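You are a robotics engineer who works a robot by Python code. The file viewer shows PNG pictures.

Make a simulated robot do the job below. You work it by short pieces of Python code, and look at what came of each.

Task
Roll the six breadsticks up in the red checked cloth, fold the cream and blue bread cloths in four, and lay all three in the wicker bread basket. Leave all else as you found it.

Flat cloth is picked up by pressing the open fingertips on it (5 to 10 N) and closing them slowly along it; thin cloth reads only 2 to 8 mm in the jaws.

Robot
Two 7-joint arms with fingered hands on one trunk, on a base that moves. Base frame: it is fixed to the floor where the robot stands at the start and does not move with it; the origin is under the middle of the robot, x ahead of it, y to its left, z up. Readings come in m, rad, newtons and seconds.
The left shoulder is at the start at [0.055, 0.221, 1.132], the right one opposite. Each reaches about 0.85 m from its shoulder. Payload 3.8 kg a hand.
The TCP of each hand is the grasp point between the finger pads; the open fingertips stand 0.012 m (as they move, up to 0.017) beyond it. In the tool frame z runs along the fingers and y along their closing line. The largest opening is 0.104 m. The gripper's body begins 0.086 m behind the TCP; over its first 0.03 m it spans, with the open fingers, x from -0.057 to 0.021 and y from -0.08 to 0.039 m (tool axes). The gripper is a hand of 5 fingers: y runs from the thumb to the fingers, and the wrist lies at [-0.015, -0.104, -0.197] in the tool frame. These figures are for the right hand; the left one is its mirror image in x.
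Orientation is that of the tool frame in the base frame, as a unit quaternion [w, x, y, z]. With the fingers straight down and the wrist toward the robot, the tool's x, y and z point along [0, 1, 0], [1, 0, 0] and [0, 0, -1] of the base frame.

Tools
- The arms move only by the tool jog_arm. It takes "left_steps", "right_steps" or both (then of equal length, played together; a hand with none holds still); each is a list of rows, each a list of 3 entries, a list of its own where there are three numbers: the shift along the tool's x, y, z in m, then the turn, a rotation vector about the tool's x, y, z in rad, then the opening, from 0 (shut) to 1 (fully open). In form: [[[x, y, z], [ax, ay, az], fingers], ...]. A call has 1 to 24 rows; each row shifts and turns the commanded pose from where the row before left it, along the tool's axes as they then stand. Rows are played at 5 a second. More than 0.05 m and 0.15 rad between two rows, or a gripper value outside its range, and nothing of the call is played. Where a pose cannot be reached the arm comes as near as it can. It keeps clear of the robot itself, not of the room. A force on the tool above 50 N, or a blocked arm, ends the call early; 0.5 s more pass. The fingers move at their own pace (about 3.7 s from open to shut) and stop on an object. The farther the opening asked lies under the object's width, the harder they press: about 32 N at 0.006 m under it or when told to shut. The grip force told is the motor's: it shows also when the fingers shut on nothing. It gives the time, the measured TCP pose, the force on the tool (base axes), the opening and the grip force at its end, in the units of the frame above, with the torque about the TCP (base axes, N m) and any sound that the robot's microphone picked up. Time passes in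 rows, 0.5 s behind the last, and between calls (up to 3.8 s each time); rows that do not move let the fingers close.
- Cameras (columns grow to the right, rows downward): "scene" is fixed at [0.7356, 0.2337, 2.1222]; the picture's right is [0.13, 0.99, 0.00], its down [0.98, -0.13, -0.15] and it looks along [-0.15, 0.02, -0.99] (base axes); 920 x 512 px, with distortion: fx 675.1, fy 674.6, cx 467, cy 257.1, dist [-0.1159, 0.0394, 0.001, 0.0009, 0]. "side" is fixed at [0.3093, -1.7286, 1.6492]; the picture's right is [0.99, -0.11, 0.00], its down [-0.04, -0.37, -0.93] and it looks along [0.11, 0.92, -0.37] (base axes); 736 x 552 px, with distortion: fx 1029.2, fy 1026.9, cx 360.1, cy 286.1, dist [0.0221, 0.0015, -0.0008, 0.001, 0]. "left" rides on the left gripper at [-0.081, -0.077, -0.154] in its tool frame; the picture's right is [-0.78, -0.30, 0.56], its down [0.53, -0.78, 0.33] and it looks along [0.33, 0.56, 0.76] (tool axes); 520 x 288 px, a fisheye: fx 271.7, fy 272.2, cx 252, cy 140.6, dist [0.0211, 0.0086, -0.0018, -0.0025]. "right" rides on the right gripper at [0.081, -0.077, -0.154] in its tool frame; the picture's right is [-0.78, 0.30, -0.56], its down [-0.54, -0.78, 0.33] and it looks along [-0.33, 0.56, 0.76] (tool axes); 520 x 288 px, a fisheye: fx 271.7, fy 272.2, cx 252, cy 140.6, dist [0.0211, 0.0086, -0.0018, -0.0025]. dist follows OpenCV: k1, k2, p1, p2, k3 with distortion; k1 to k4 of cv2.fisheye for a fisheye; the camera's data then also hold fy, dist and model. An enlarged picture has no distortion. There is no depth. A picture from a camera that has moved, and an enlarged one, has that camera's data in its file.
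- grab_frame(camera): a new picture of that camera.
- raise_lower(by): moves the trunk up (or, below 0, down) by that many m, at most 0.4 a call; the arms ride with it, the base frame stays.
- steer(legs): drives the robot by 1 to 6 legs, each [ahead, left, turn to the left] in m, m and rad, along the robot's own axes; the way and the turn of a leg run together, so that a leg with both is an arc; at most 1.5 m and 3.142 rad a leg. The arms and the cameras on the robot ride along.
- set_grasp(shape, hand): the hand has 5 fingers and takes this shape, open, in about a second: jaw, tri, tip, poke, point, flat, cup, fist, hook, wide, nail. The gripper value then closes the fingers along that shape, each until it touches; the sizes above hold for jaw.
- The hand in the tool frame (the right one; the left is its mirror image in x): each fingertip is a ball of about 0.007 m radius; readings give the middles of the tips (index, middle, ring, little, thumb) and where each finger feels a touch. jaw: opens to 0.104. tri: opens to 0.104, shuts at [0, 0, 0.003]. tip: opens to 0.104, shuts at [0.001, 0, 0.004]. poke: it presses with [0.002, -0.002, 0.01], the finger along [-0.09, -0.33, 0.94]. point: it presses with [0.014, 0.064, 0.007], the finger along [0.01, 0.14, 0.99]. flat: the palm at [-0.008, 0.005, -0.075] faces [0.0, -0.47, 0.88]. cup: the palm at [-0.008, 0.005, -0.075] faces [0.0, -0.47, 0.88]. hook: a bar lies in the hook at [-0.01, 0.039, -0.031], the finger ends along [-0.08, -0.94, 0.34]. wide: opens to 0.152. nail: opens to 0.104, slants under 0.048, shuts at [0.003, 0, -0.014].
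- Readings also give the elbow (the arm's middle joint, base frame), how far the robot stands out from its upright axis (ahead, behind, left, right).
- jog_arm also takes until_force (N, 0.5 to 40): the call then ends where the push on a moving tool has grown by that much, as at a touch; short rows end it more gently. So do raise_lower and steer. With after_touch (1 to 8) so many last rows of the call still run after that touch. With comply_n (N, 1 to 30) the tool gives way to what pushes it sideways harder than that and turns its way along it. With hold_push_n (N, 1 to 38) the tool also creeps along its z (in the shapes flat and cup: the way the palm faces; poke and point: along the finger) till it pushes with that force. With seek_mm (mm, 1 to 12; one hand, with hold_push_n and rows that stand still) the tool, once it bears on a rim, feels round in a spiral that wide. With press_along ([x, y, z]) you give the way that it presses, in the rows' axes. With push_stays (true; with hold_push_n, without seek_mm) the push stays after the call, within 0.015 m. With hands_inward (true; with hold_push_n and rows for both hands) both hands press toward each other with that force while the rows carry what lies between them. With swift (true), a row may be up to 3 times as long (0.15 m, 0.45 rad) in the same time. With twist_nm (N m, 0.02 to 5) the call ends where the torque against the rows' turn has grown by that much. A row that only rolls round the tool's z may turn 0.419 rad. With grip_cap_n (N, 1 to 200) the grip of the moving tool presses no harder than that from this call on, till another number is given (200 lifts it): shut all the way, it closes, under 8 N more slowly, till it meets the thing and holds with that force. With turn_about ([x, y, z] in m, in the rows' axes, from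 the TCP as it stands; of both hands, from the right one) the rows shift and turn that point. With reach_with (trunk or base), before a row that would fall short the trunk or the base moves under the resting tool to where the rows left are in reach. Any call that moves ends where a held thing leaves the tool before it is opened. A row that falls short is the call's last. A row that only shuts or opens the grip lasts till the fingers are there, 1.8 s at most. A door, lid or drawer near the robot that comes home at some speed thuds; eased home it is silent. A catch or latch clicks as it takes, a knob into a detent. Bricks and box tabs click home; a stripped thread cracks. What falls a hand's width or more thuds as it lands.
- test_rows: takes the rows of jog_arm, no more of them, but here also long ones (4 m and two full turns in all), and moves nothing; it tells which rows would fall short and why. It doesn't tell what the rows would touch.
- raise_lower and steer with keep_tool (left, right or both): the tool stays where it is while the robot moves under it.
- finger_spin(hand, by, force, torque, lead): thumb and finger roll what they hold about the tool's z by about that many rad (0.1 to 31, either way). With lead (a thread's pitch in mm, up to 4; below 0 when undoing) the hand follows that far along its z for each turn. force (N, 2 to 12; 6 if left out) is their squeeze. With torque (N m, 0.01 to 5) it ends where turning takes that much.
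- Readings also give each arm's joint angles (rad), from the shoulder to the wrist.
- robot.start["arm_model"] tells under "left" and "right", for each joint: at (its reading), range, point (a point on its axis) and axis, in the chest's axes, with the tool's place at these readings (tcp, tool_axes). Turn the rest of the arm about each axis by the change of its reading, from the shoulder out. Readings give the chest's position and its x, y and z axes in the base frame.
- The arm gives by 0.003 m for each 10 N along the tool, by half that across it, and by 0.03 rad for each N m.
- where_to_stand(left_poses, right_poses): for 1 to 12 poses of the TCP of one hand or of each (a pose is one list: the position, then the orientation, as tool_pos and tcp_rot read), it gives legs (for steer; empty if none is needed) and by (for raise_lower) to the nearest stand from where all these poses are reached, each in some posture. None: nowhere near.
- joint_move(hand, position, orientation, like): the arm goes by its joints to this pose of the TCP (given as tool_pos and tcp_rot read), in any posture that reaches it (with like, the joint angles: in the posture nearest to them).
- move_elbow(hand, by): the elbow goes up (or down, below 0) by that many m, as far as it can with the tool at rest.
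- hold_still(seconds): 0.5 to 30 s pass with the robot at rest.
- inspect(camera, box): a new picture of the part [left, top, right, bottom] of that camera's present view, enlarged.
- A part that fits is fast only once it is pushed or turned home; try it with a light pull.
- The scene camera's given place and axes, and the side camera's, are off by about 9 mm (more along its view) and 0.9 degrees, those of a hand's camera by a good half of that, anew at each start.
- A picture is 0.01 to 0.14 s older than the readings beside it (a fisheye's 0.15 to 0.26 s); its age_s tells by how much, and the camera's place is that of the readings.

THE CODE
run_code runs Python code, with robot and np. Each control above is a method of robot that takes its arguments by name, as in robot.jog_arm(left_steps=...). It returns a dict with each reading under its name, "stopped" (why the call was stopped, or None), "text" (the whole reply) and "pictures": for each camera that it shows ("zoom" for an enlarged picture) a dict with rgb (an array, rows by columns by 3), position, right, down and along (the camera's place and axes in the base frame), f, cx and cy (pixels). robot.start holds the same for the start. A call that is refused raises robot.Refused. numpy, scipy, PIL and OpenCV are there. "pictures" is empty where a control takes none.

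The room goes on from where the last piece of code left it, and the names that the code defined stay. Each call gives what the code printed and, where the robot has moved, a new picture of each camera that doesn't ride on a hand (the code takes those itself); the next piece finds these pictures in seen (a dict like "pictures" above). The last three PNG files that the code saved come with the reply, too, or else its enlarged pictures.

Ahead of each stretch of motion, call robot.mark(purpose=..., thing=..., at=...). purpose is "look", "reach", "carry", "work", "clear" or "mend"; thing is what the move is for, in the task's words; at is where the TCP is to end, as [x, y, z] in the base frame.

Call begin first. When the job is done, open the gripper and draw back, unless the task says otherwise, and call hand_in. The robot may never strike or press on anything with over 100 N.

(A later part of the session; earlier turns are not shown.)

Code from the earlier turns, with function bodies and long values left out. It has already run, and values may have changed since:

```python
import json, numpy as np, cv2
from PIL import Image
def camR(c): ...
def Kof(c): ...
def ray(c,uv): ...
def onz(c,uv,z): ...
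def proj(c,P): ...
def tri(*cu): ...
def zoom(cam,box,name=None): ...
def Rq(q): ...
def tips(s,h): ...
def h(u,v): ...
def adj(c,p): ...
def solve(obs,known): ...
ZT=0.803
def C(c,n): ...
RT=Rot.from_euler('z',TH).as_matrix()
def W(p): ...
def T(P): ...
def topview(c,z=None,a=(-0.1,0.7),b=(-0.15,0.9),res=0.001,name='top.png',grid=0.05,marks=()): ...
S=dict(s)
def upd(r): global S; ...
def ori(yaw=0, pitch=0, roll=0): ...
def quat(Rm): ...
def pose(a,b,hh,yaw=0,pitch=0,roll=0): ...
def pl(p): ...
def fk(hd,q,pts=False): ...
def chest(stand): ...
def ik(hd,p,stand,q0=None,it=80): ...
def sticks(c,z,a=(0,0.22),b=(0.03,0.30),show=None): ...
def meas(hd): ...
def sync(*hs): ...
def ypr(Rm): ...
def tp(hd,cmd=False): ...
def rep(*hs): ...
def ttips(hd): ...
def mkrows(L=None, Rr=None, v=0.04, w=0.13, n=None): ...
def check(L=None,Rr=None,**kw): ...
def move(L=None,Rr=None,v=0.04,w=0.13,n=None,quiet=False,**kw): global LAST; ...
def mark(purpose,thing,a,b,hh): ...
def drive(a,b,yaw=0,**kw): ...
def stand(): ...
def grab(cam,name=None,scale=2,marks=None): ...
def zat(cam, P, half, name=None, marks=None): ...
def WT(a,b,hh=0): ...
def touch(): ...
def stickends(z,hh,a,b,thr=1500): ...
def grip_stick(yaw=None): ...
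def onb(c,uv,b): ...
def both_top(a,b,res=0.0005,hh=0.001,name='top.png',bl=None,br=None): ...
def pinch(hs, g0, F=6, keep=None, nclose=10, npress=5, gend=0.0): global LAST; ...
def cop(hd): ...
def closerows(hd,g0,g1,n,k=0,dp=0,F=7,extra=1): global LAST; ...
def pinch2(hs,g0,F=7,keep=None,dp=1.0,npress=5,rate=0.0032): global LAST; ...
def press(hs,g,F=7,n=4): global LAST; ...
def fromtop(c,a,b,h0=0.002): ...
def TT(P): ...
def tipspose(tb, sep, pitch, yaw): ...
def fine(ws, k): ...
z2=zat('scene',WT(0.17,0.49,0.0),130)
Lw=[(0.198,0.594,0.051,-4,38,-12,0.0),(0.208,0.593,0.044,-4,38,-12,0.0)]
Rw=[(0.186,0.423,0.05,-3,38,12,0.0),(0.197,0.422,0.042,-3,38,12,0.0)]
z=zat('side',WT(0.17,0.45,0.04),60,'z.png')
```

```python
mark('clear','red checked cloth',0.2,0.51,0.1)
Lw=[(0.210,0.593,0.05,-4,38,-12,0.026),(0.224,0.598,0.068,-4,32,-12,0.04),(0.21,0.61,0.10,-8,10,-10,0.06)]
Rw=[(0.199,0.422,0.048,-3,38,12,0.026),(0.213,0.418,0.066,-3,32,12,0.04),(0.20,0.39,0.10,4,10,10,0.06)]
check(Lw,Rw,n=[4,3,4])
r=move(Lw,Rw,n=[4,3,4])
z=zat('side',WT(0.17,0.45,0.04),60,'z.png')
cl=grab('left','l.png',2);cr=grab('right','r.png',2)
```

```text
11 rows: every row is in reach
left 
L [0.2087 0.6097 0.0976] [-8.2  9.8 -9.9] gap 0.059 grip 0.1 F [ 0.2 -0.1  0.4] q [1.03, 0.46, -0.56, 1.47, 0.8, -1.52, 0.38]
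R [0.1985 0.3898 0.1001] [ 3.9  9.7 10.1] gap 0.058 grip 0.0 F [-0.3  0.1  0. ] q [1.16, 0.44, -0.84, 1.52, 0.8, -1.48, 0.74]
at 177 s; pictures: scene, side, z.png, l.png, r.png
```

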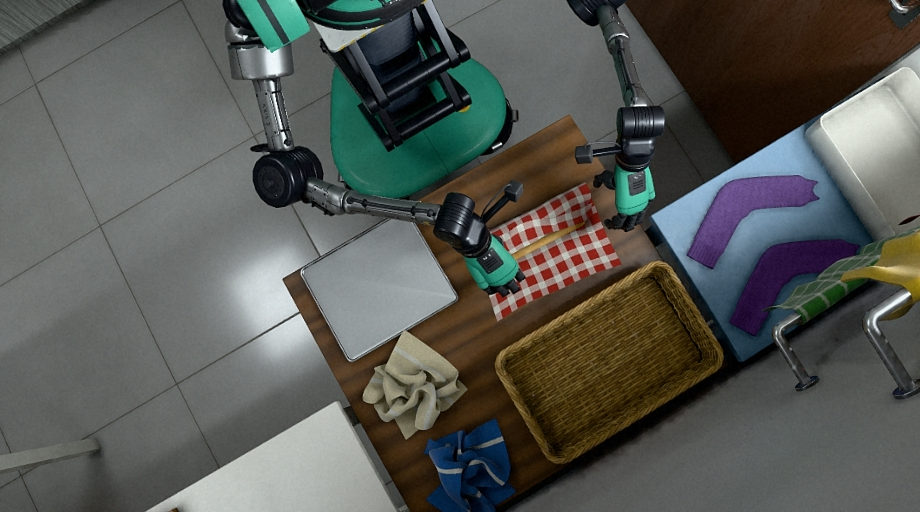

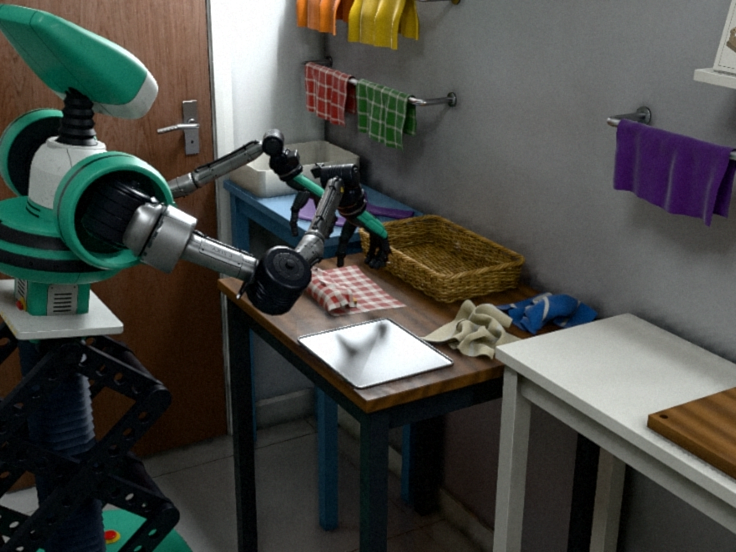

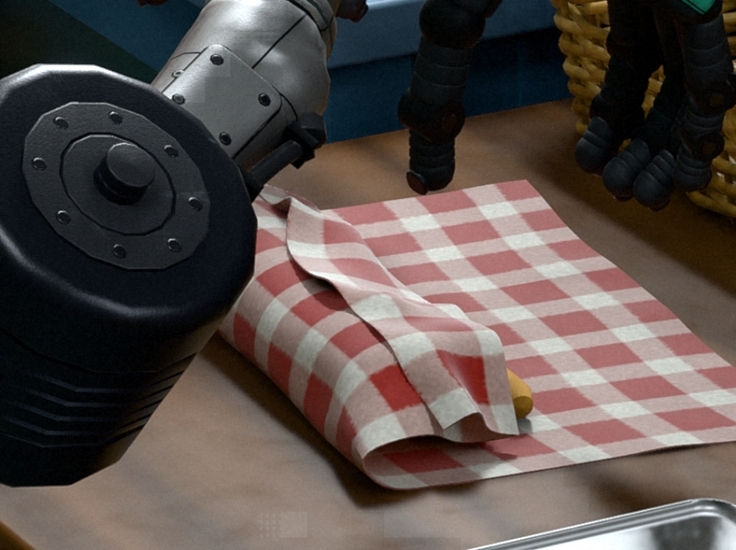

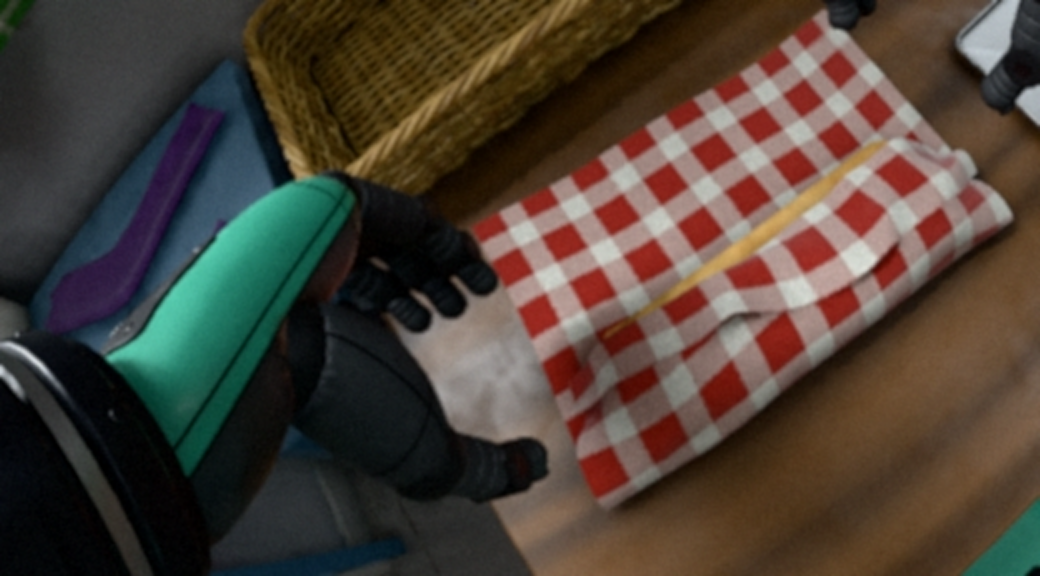

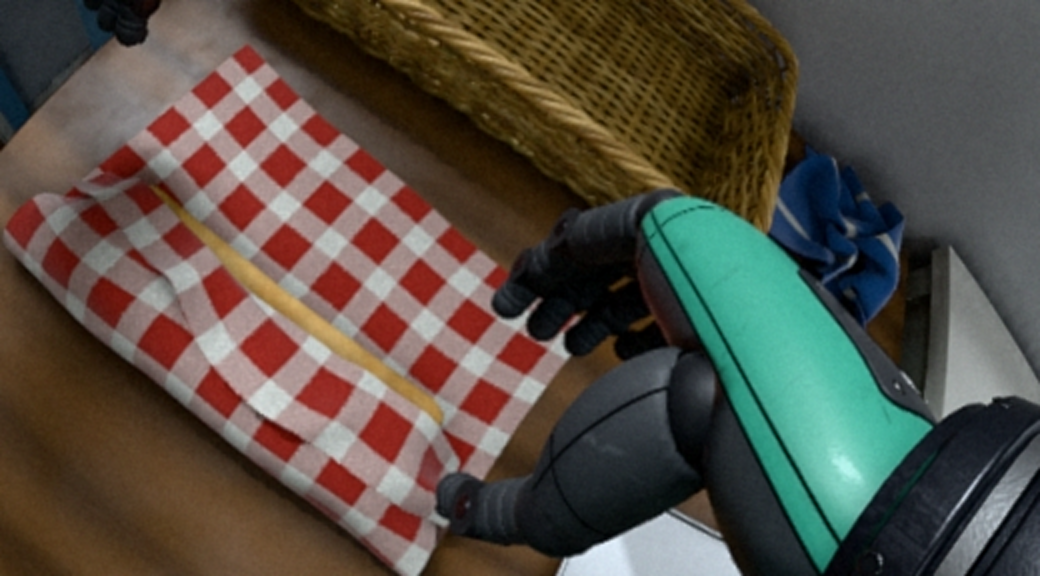

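```python
z2=zat('scene',WT(0.2,0.47,0.0),140)
topview(z2,ZT+0.02,(0.05,0.37),(0.3,0.7),0.0005)
zl=zoom('left',[220,0,520,270],'zl.png')
both_top((0.08,0.36),(0.32,0.66),0.0007,hh=0.02,name='t2.png')
```

```text
at 177 s; pictures: top.png, zl.png, t2.png
```

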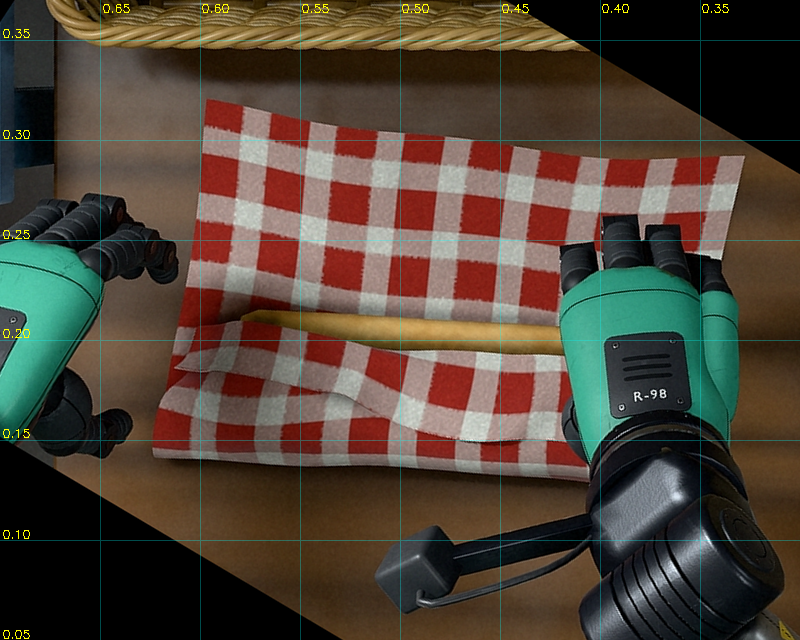

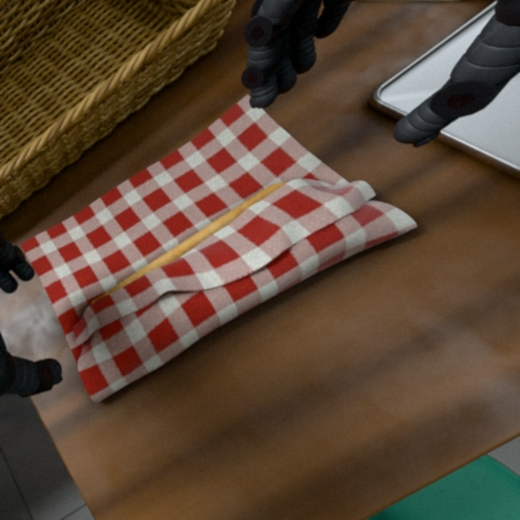

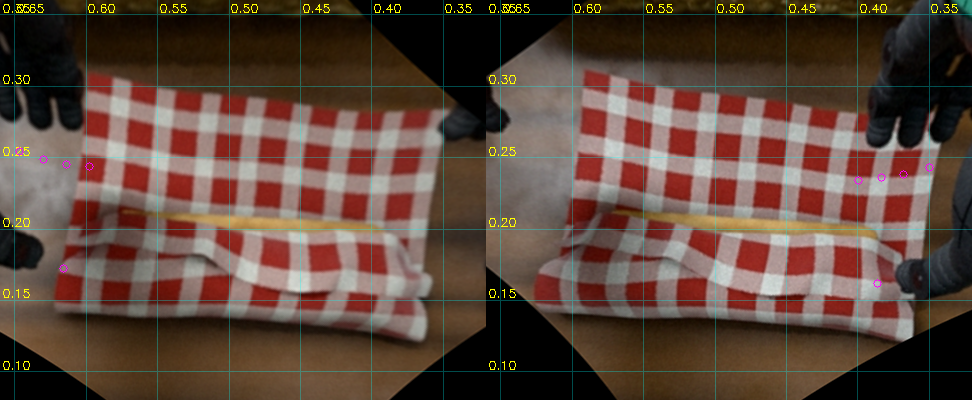

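```python
def sweep(cams,a,b,hs,res=0.001,win=13):
    sc_=[]
    for hh in hs:
        ims=[cv2.cvtColor(topview(c,ZT+hh,a,b,res,None,0),cv2.COLOR_RGB2GRAY).astype('f') for c in cams]
        N=[]
        for im in ims:
            m=cv2.blur(im,(win,win));sd=np.sqrt(np.maximum(cv2.blur(im*im,(win,win))-m*m,0)+9);N.append((im,m,sd))
        tot=0;k=0
        for i in range(len(N)):
            for j in range(i):
                tot=tot+(cv2.blur(N[i][0]*N[j][0],(win,win))-N[i][1]*N[j][1])/(N[i][2]*N[j][2]);k+=1
        sc_.append(cv2.GaussianBlur(tot/k,(0,0),2.5))
    sc_=np.array(sc_);return np.array(hs)[sc_.argmax(0)],sc_.max(0)
def showH(Hm,Q,a,b,res,hmax,name='H.png',k=2):
    im=cv2.applyColorMap(np.clip((Hm+0.005)/(hmax+0.005)*255,0,255).astype('u1'),cv2.COLORMAP_TURBO)[...,::-1].copy();im[Q<0.35]//=4
    im=cv2.resize(im,None,fx=k,fy=k,interpolation=cv2.INTER_NEAREST)
    for g in np.arange(np.ceil(a[0]/.05)*.05,a[1],.05): y=int((a[1]-g)/res*k);cv2.line(im,(0,y),(im.shape[1],y),(255,255,255),1);cv2.putText(im,f'{g:.2f}',(2,y-2),0,.4,(255,255,255),1)
    for g in np.arange(np.ceil(b[0]/.05)*.05,b[1],.05): x=int((b[1]-g)/res*k);cv2.line(im,(x,0),(x,im.shape[0]),(255,255,255),1);cv2.putText(im,f'{g:.2f}',(x+2,12),0,.4,(255,255,255),1)
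    Image.fromarray(im).save(name)
a_,b_=(0.1,0.33),(0.33,0.65)
cl=grab('left');cr=grab('right')
Hm,Q=sweep([cl,cr,z2],a_,b_,np.arange(-0.008,0.056,0.001))
showH(Hm,Q,a_,b_,0.001,0.05)
for b in (0.44,0.47,0.50,0.53,0.56,0.59):
    print(b,[int(round(Hm[int((a_[1]-a)/.001),int((b_[1]-b)/.001)]*1000)) for a in np.arange(0.13,0.27,0.01)])
```

```text
0.44 [22, 31, 33, 41, 41, 34, 36, -8, 4, 2, 1, 2, 1, 0, 2]
0.47 [25, 31, 44, 45, 40, 32, 33, 23, 14, 4, 3, 3, 3, 2, 2]
0.5 [25, 30, 33, 36, 39, 38, 34, 20, 14, 6, 4, 4, 4, 4, 3]
0.53 [24, 31, 33, 35, 44, 46, 36, 30, 15, 6, 4, 4, 4, 4, 3]
0.56 [20, 27, 32, 36, 37, 37, 32, 27, 43, 5, 4, 2, 4, 4, 3]
0.59 [18, 24, 29, 34, 34, 34, 29, 21, 17, 5, 5, 4, 3, 4, 4]
at 177 s; pictures: H.png
```

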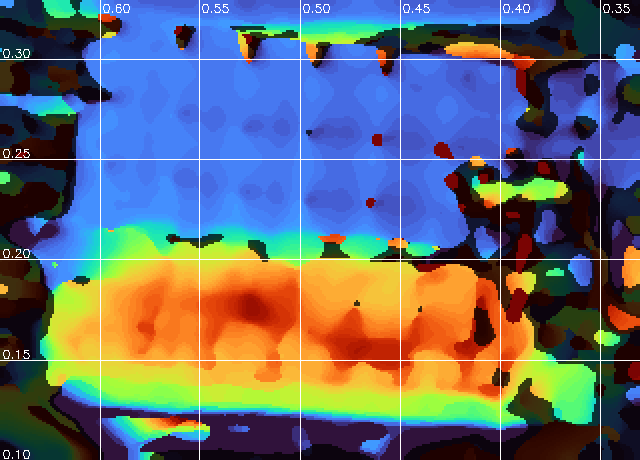

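```python
def fpose(hd,fa,b,fh,g,pitch=0,yaw=-3,roll=10):
    # waypoint that puts the middle fingertip's ball at (fa, fh); b is the TCP's
    sg=1 if hd=='right' else -1
    Rm=RT.T@ori(yaw,pitch,sg*roll);off=Rm@np.array([-0.011*sg,g/2+0.007,0.004])
    return (fa-off[0],b,fh-off[2],yaw,pitch,sg*roll,g)
mark('work','red checked cloth',0.17,0.485,0.015)
g=0.088
PR=[(0.156,0.058),(0.160,0.040),(0.177,0.038),(0.193,0.0315),(0.2075,0.022),(0.2155,0.0105)]
PL=[(0.180,0.058),(0.184,0.039),(0.193,0.036),(0.205,0.030),(0.217,0.022),(0.2255,0.0105)]
Rw=[fpose('right',a,0.41,hh,g) for a,hh in PR];Lw=[fpose('left',a,0.558,hh+0.002,g) for a,hh in PL]
check(Lw,Rw,n=[6,3,3,3,3,3])
r=move(Lw[:2],Rw[:2],n=[6,3],grip_cap_n=4)
print(ttips('left'),ttips('right'))
z=zat('side',WT(0.17,0.45,0.04),60,'z.png')
cl=grab('left','l.png',2);cr=grab('right','r.png',2)
```

```text
21 rows: every row is in reach
left 
L [0.1316 0.5579 0.0444] [-3.1  0.1 -9.9] gap 0.0881 grip 0.1 F [0.1 0.4 2.4] q [0.7, 0.56, -0.62, 1.95, 0.52, -1.4, 0.75]
R [0.1085 0.4098 0.0459] [-3.2 -0.3  9.9] gap 0.0879 grip 0.1 F [ 0.3 -0.3 -0.1] q [0.9, 0.58, -0.96, 2.01, 0.44, -1.47, 1.17]
[[0.1823 0.5482 0.0407]
 [0.1842 0.5647 0.0382]
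 [0.184  0.5814 0.0391]
 [0.1826 0.6002 0.0518]
 [0.0802 0.5597 0.0414]] [[0.1598 0.4125 0.0431]
 [0.1591 0.3972 0.04  ]
 [0.1581 0.3797 0.0403]
 [0.1544 0.363  0.0534]
 [0.0562 0.4139 0.0422]]
at 179 s; pictures: scene, side, z.png, l.png, r.png
```

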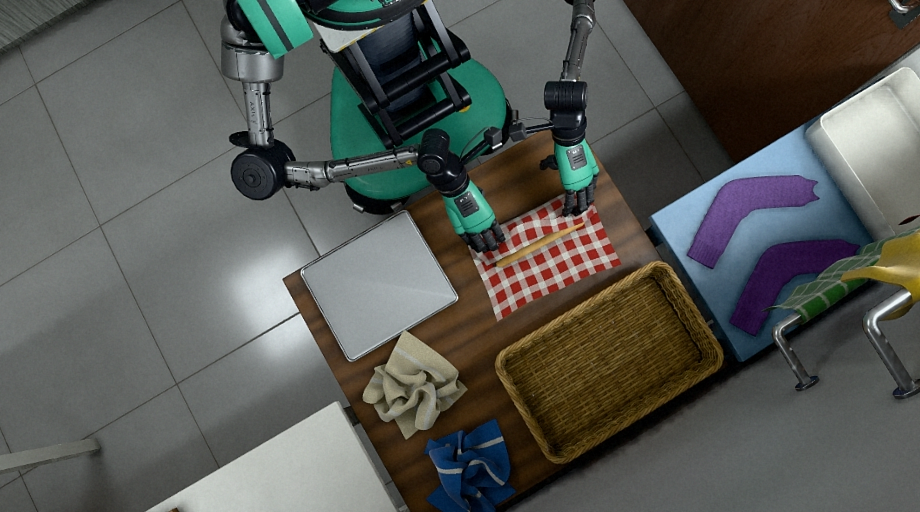

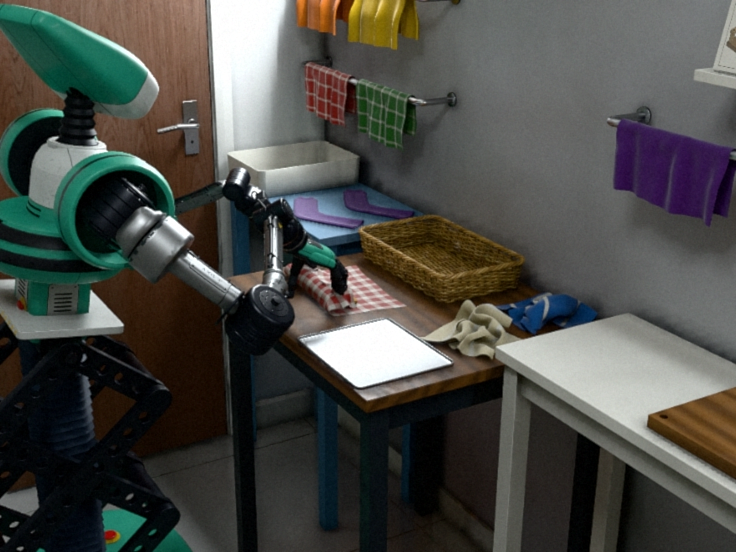

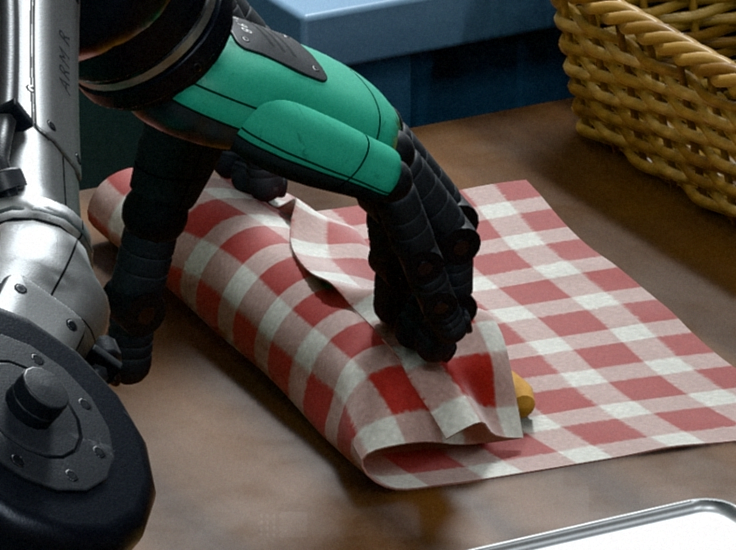

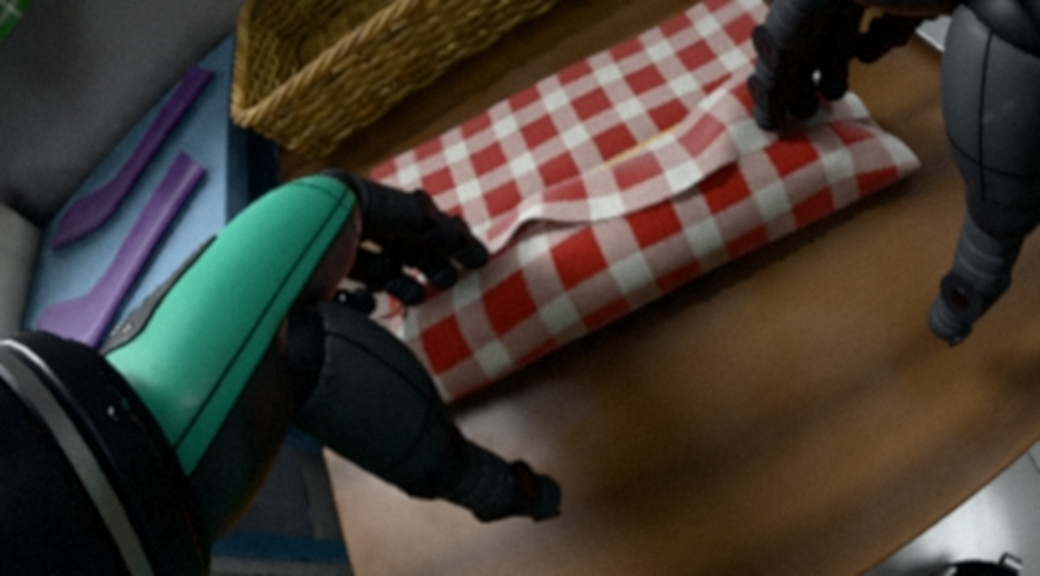

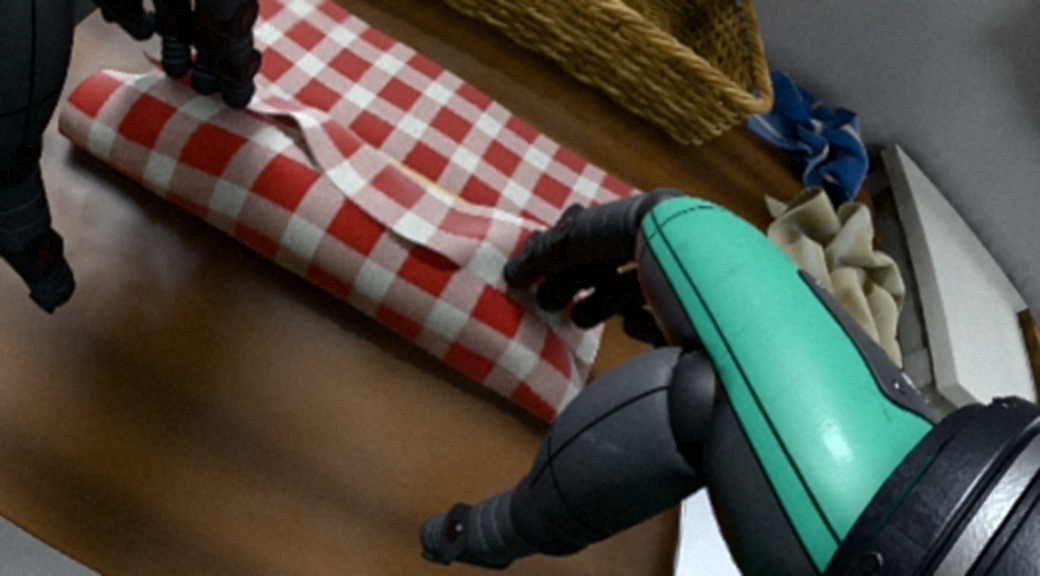

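```python
PR=[(0.162,0.0375),(0.177,0.037),(0.193,0.0305),(0.2075,0.0215),(0.2155,0.0105)]
PL=[(0.185,0.0385),(0.194,0.0355),(0.205,0.029),(0.217,0.0215),(0.2255,0.0105)]
Rw=[fpose('right',a,0.41,hh,g) for a,hh in PR];Lw=[fpose('left',a,0.558,hh+0.002,g) for a,hh in PL]
r=move(Lw,Rw,n=[1,3,3,3,3]);touch()
print(ttips('left'),ttips('right'))
z=zat('side',WT(0.17,0.45,0.04),60,'z.png')
cl=grab('left','l.png',2);cr=grab('right','r.png',2)
```

```text
OFF left 0.0073 0.032
OFF right 0.0074 0.03
L [0.1747 0.5574 0.0256] [-3.6 -1.8 -9.9] gap 0.0884 grip 0.1 F [ 0.4  0.8 15.8] q [0.74, 0.5, -0.65, 1.76, 0.49, -1.28, 0.68]
R [0.1647 0.4095 0.0237] [-3.  -1.7 10.2] gap 0.0884 grip 0.1 F [ 0.8 -1.1  9.9] q [0.94, 0.51, -0.97, 1.77, 0.43, -1.32, 1.1]
[]
[[0.2275 0.5484 0.0239]
 [0.2301 0.5642 0.0223]
 [0.2274 0.5808 0.022 ]
 [0.2257 0.5997 0.0346]
 [0.1235 0.5594 0.0209]] [[0.2183 0.4137 0.0237]
 [0.2172 0.3959 0.02  ]
 [0.2145 0.3794 0.0192]
 [0.2118 0.3625 0.0326]
 [0.1126 0.4137 0.0188]]
at 183 s; pictures: scene, side, z.png, l.png, r.png
```

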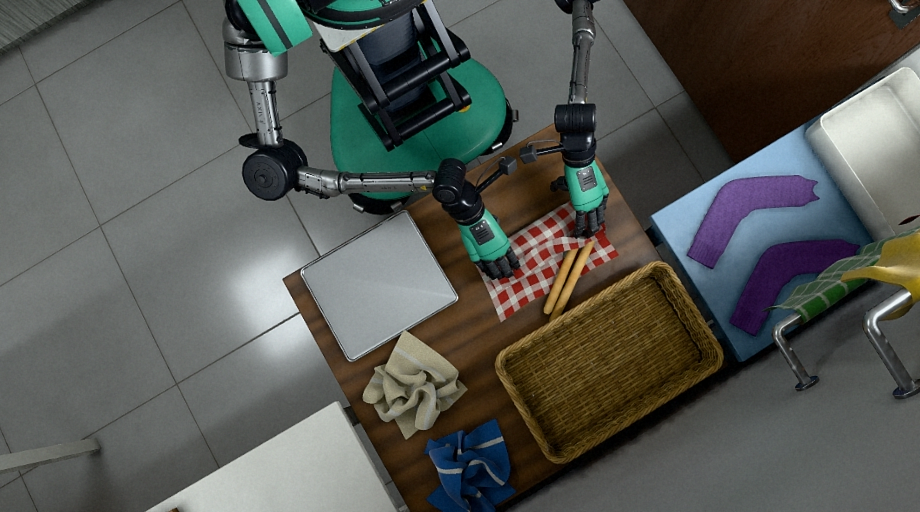

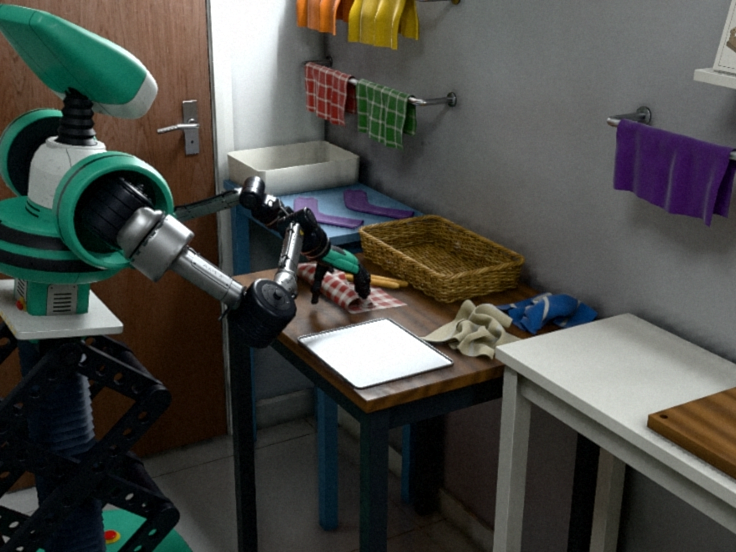

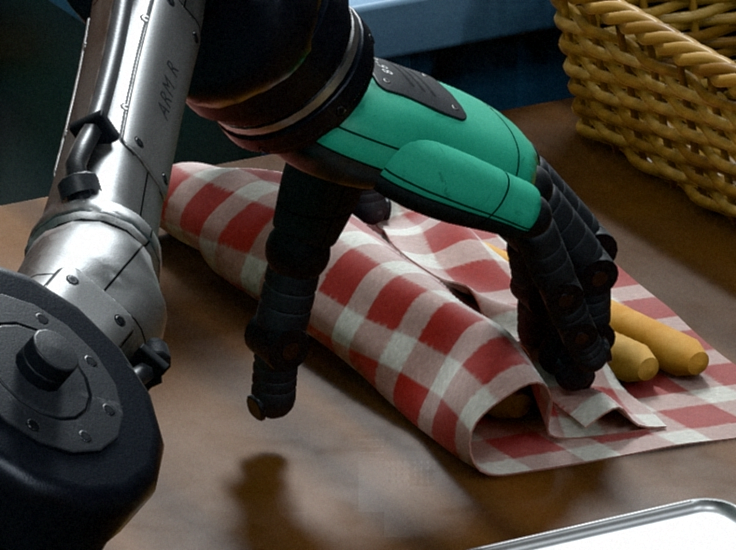

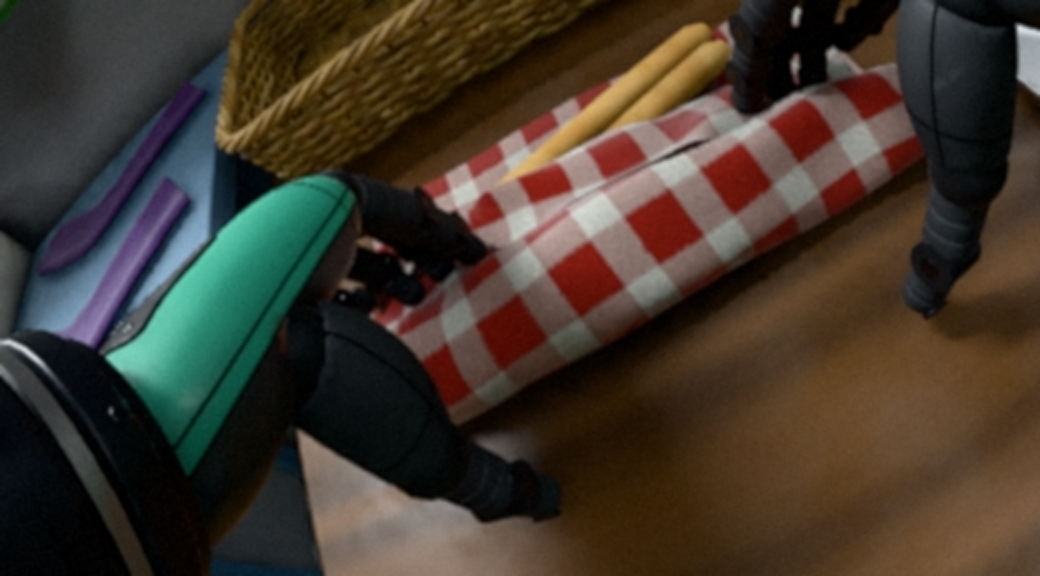

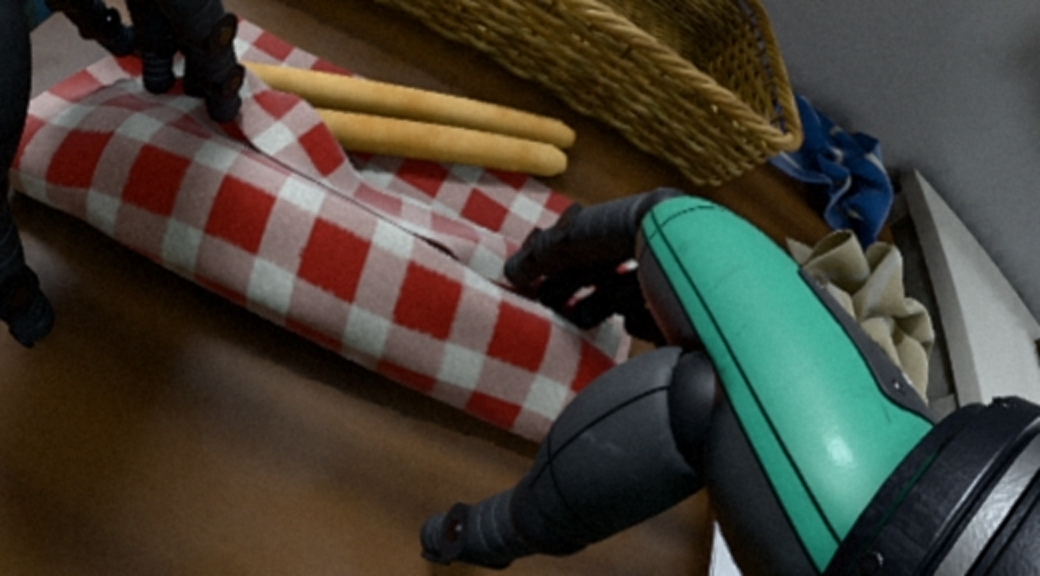

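```python
mark('mend','breadsticks',0.17,0.485,0.1)
pl_,pr_=tp('left',1),tp('right',1)
r=move([(pl_[0],pl_[1],0.05,-3,0,-10,g),(0.16,0.63,0.11,-8,0,-8,0.05)],[(pr_[0],pr_[1],0.05,-3,0,10,g),(0.19,0.36,0.11,0,0,6,0.05)],n=[3,5])
z2=zat('scene',WT(0.22,0.47,0.0),150)
topview(z2,ZT+0.01,(0.08,0.38),(0.3,0.7),0.0005)
z=zat('side',WT(0.22,0.45,0.02),70,'z.png')
cl=grab('left','l.png',2);cr=grab('right')
```

```text
OFF left 0.0093 0.031
OFF right 0.0068 0.024
L [0.1606 0.6298 0.1007] [-7.6  1.8 -8.3] gap 0.0497 grip 0.0 F [ 0.1 -0.1  0.3] q [0.82, 0.64, -0.48, 1.84, 0.77, -1.46, 0.5]
R [0.1919 0.36   0.1035] [0.2 1.3 5.7] gap 0.0504 grip 0.0 F [ 0.2 -0.2  0. ] q [1.12, 0.56, -0.88, 1.72, 0.67, -1.46, 0.87]
at 185 s; pictures: scene, side, top.png, z.png, l.png
```

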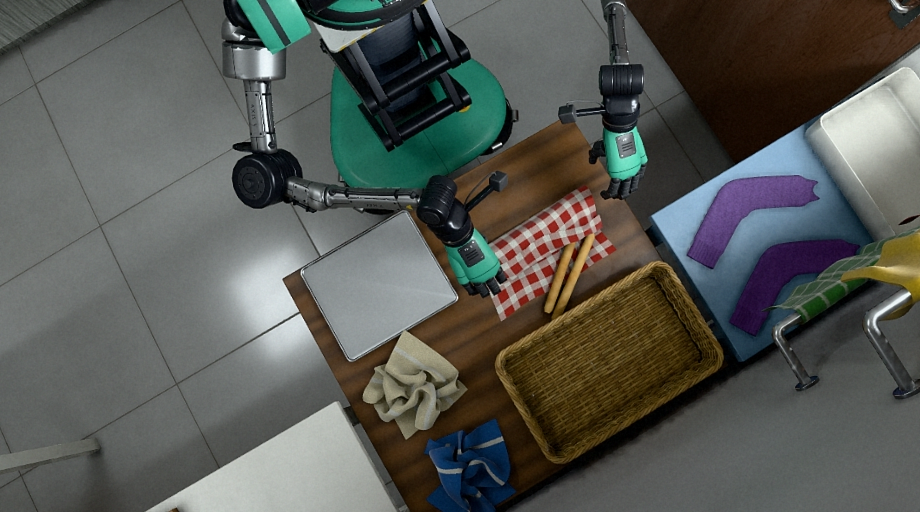

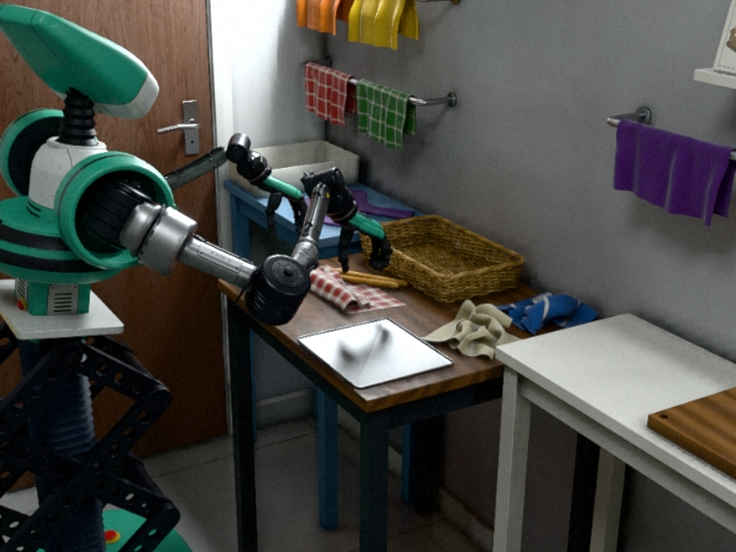

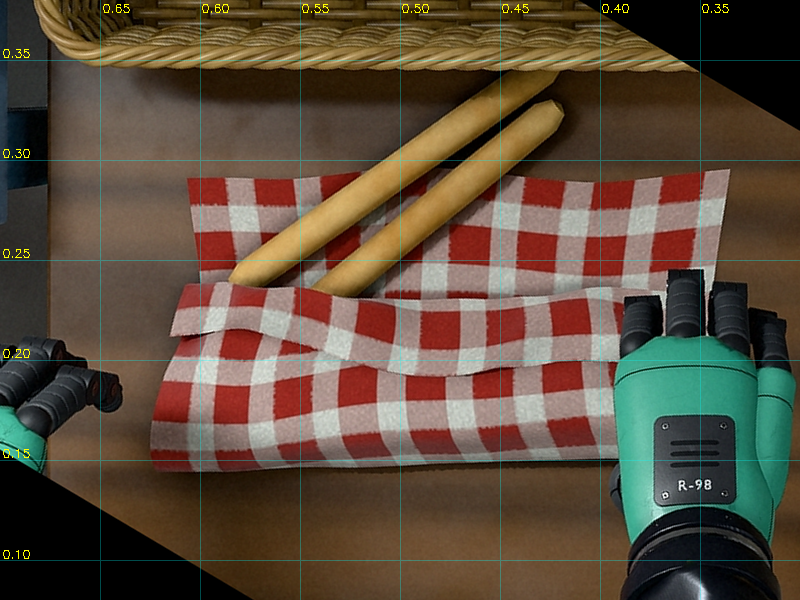

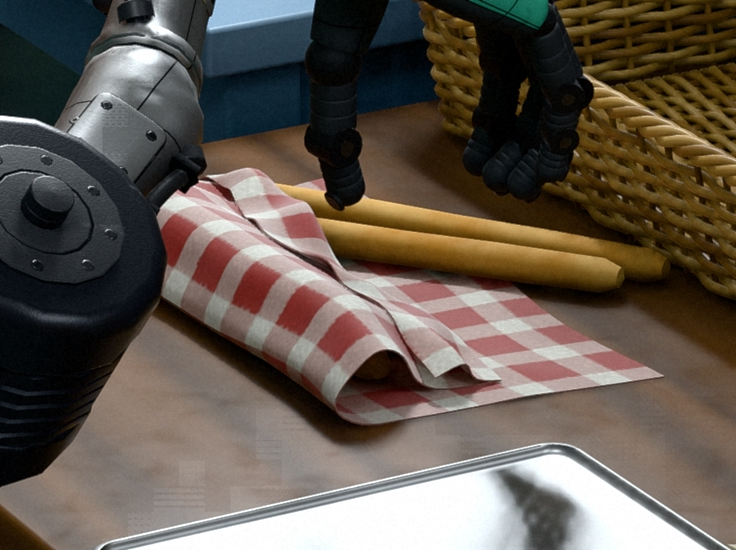

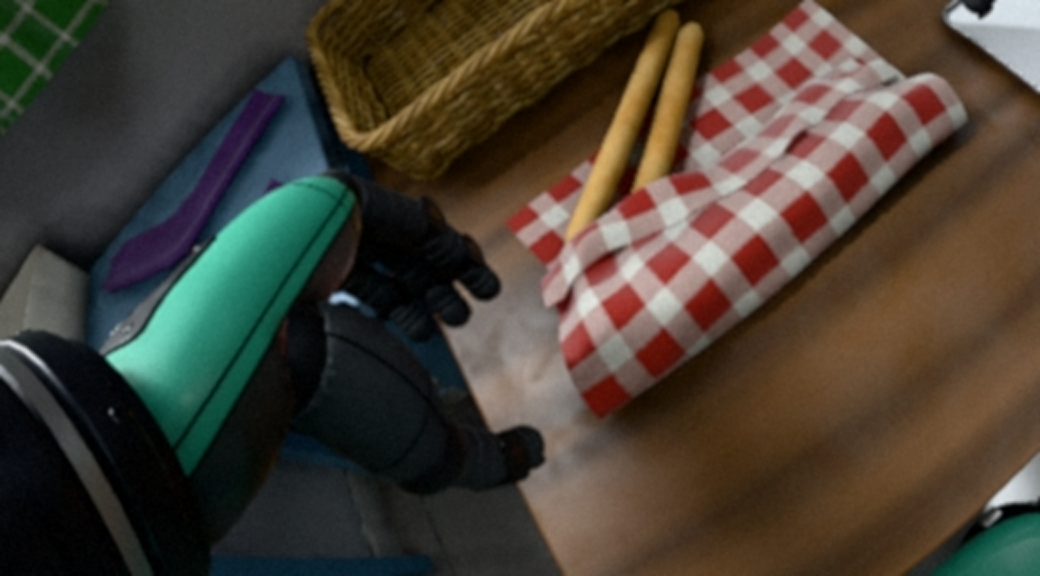

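```python
sync()
a_,b_=(0.12,0.33),(0.32,0.65)
cl=grab('left');cr=grab('right')
Hm,Q=sweep([cl,cr,z2],a_,b_,np.arange(-0.008,0.056,0.001),win=11)
showH(Hm,Q,a_,b_,0.001,0.05)
for b in (0.39,0.41,0.44,0.47,0.50,0.53,0.56,0.59,0.605):
    print(b,[int(round(Hm[int((a_[1]-a)/.001),int((b_[1]-b)/.001)]*1000)) for a in np.arange(0.15,0.27,0.01)])
zl=zoom('left',[230,20,480,230],'zl.png');zr=zoom('right',[0,20,300,288],'zr.png')
```

```text
0.39 [11, -5, 39, 48, 24, 13, 30, 8, 5, 1, -5, -1, 4]
0.41 [13, 24, 37, 32, 27, 28, 21, 11, 6, -2, -5, -4, -4]
0.44 [11, 23, 37, 32, 27, 25, 23, 9, 46, -8, 47, -3, -3]
0.47 [11, 25, 33, 32, 29, 25, 16, 10, 8, 3, 0, -2, 3]
0.5 [13, 24, 33, 33, 27, 21, 18, 14, 17, 1, 3, 13, 12]
0.53 [13, 25, 31, 30, 24, 20, 17, 18, 20, 15, 10, 8, 13]
0.56 [11, 30, 35, 28, 26, 23, 20, 23, 20, 19, 14, 12, 5]
0.59 [49, 28, 31, 23, 23, 20, 14, 19, 15, 11, 4, 2, -3]
0.605 [15, 27, 26, 10, 19, 14, 13, 13, 11, -3, -3, -3, 0]
at 185 s; pictures: H.png, zl.png, zr.png
```

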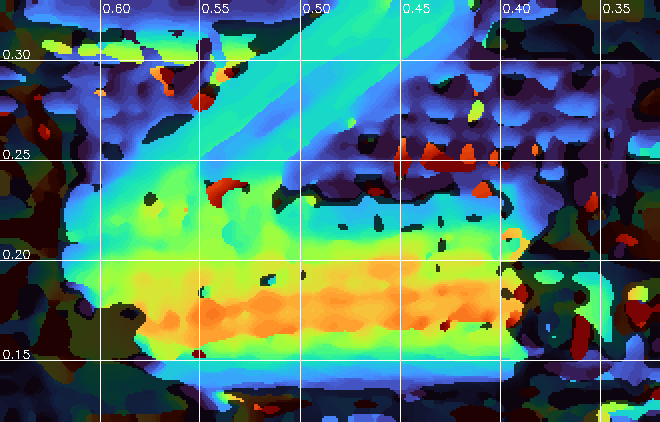

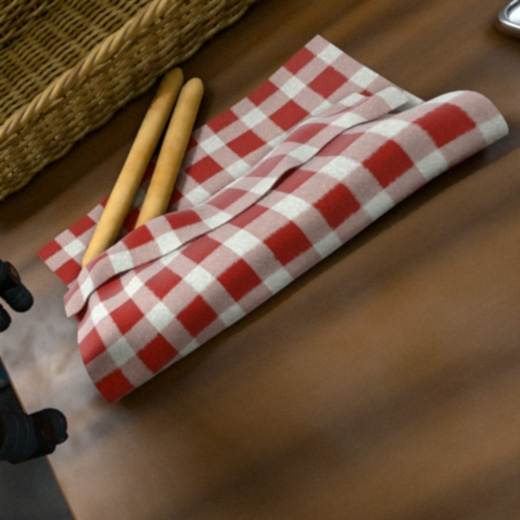

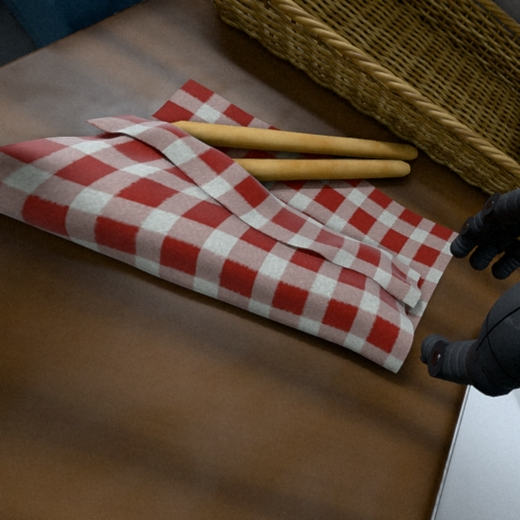

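```python
def fp(hd,fb,g,pitch,yaw=0,roll=0,x=0.0):
    # waypoint that puts the point between index and middle balls at fb
    Rm=RT.T@ori(yaw,pitch,roll);p=np.array(fb)-Rm@np.array([x,g/2+0.007,0.004])
    return (p[0],p[1],p[2],yaw,pitch,roll,g)
mark('mend','red checked cloth',0.225,0.603,0.02)
Lw=[fp('left',(0.258,0.608,0.05),0.034,22),fp('left',(0.258,0.604,0.0125),0.034,27)]
check(Lw,n=[5,4])
r=move(Lw,n=[5,4],grip_cap_n=200);touch();print(ttips('left'))
zl=zat('left',meas('left')[0],80,'zl.png')
cr=grab('right');zr=zat('right',WT(0.23,0.6,0.015),50,'zr.png')
z=zat('side',WT(0.23,0.58,0.02),45,'z.png')
```

```text
9 rows: every row is in reach
left 
L [0.2385 0.6043 0.0262] [-0.2 27.1 -0.1] gap 0.0341 grip 0.1 F [-0.  -0.1  0.5] q [1.28, 0.18, -0.72, 0.79, 0.67, -1.55, 0.33]
[]
[[0.2583 0.5983 0.0124]
 [0.2597 0.6149 0.0104]
 [0.2607 0.631  0.0147]
 [0.268  0.6462 0.0245]
 [0.2141 0.6041 0.0351]]
at 187 s; pictures: scene, side, zl.png, zr.png, z.png
```

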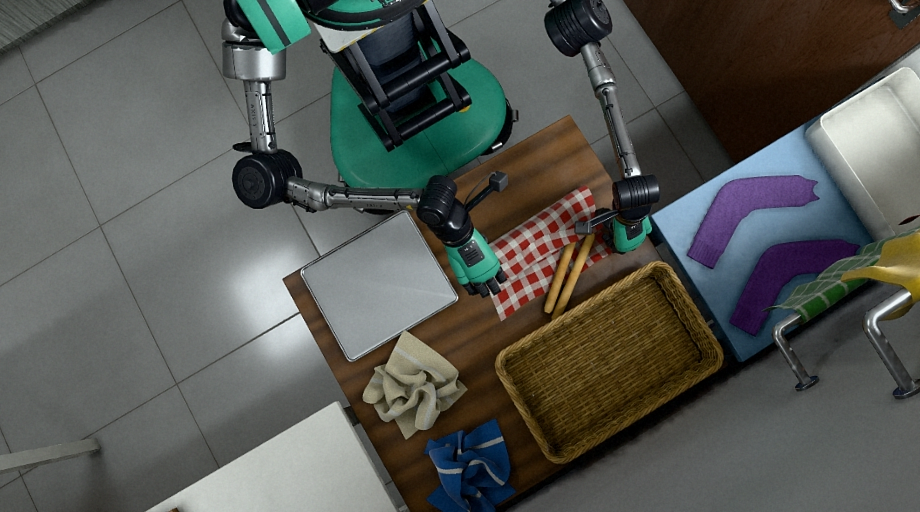

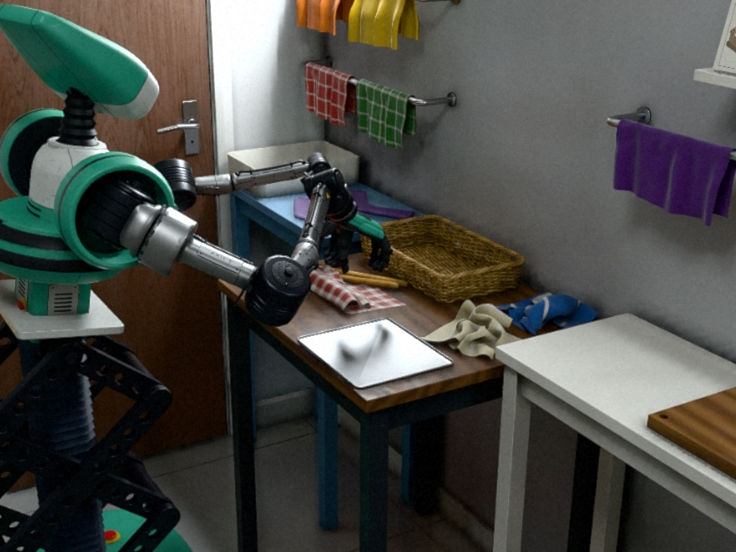

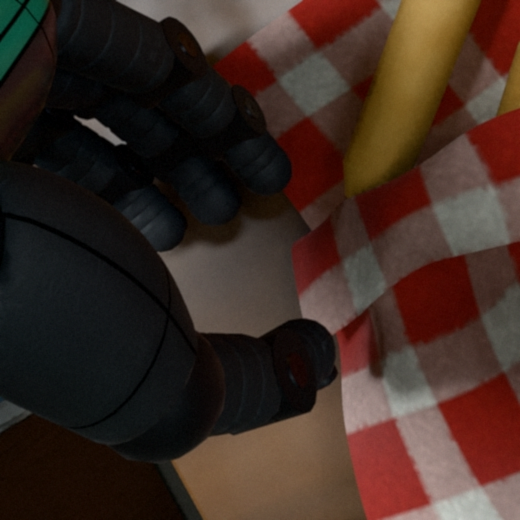

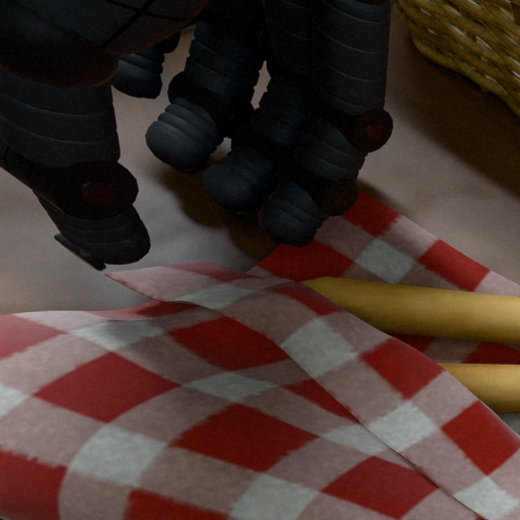

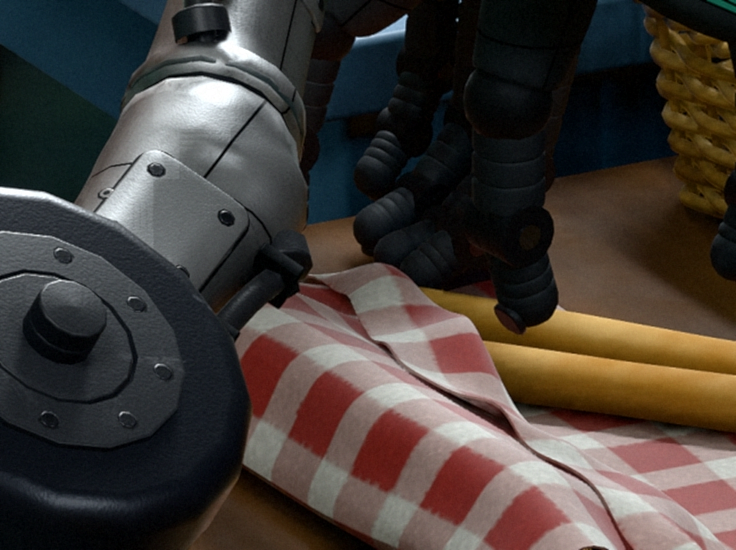

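```python
Lw=[fp('left',(0.246,0.600,0.012),0.034,27),fp('left',(0.234,0.597,0.012),0.030,27),fp('left',(0.232,0.597,0.0125),0.018,27),fp('left',(0.231,0.597,0.013),0.006,27),fp('left',(0.231,0.597,0.013),0.0,27)]
r=move(Lw,n=[2,2,3,3,4]);touch();print(ttips('left'),S['left_fingertips'])
zl=zat('left',meas('left')[0],80,'zl.png')
zr=zat('right',WT(0.23,0.6,0.015),50,'zr.png')
```

```text
L [0.2272 0.5976 0.019 ] [-0.1 27.  -0.1] gap 0.0 grip 32.0 F [-0.1 -0.4  0.1] q [1.23, 0.2, -0.72, 0.89, 0.66, -1.57, 0.37]
[]
[[0.2284 0.5904 0.0137]
 [0.2261 0.6085 0.0143]
 [0.226  0.6248 0.018 ]
 [0.2345 0.6403 0.0291]
 [0.227  0.5982 0.017 ]] [[-0.0072, 0.0035, 0.0042], [0.0109, 0.0011, 0.0047], [0.0272, -0.0007, 0.0014], [0.0427, 0.0018, -0.0123], [0.0006, 0.0007, 0.0019]]
at 192 s; pictures: scene, side, zl.png, zr.png
```

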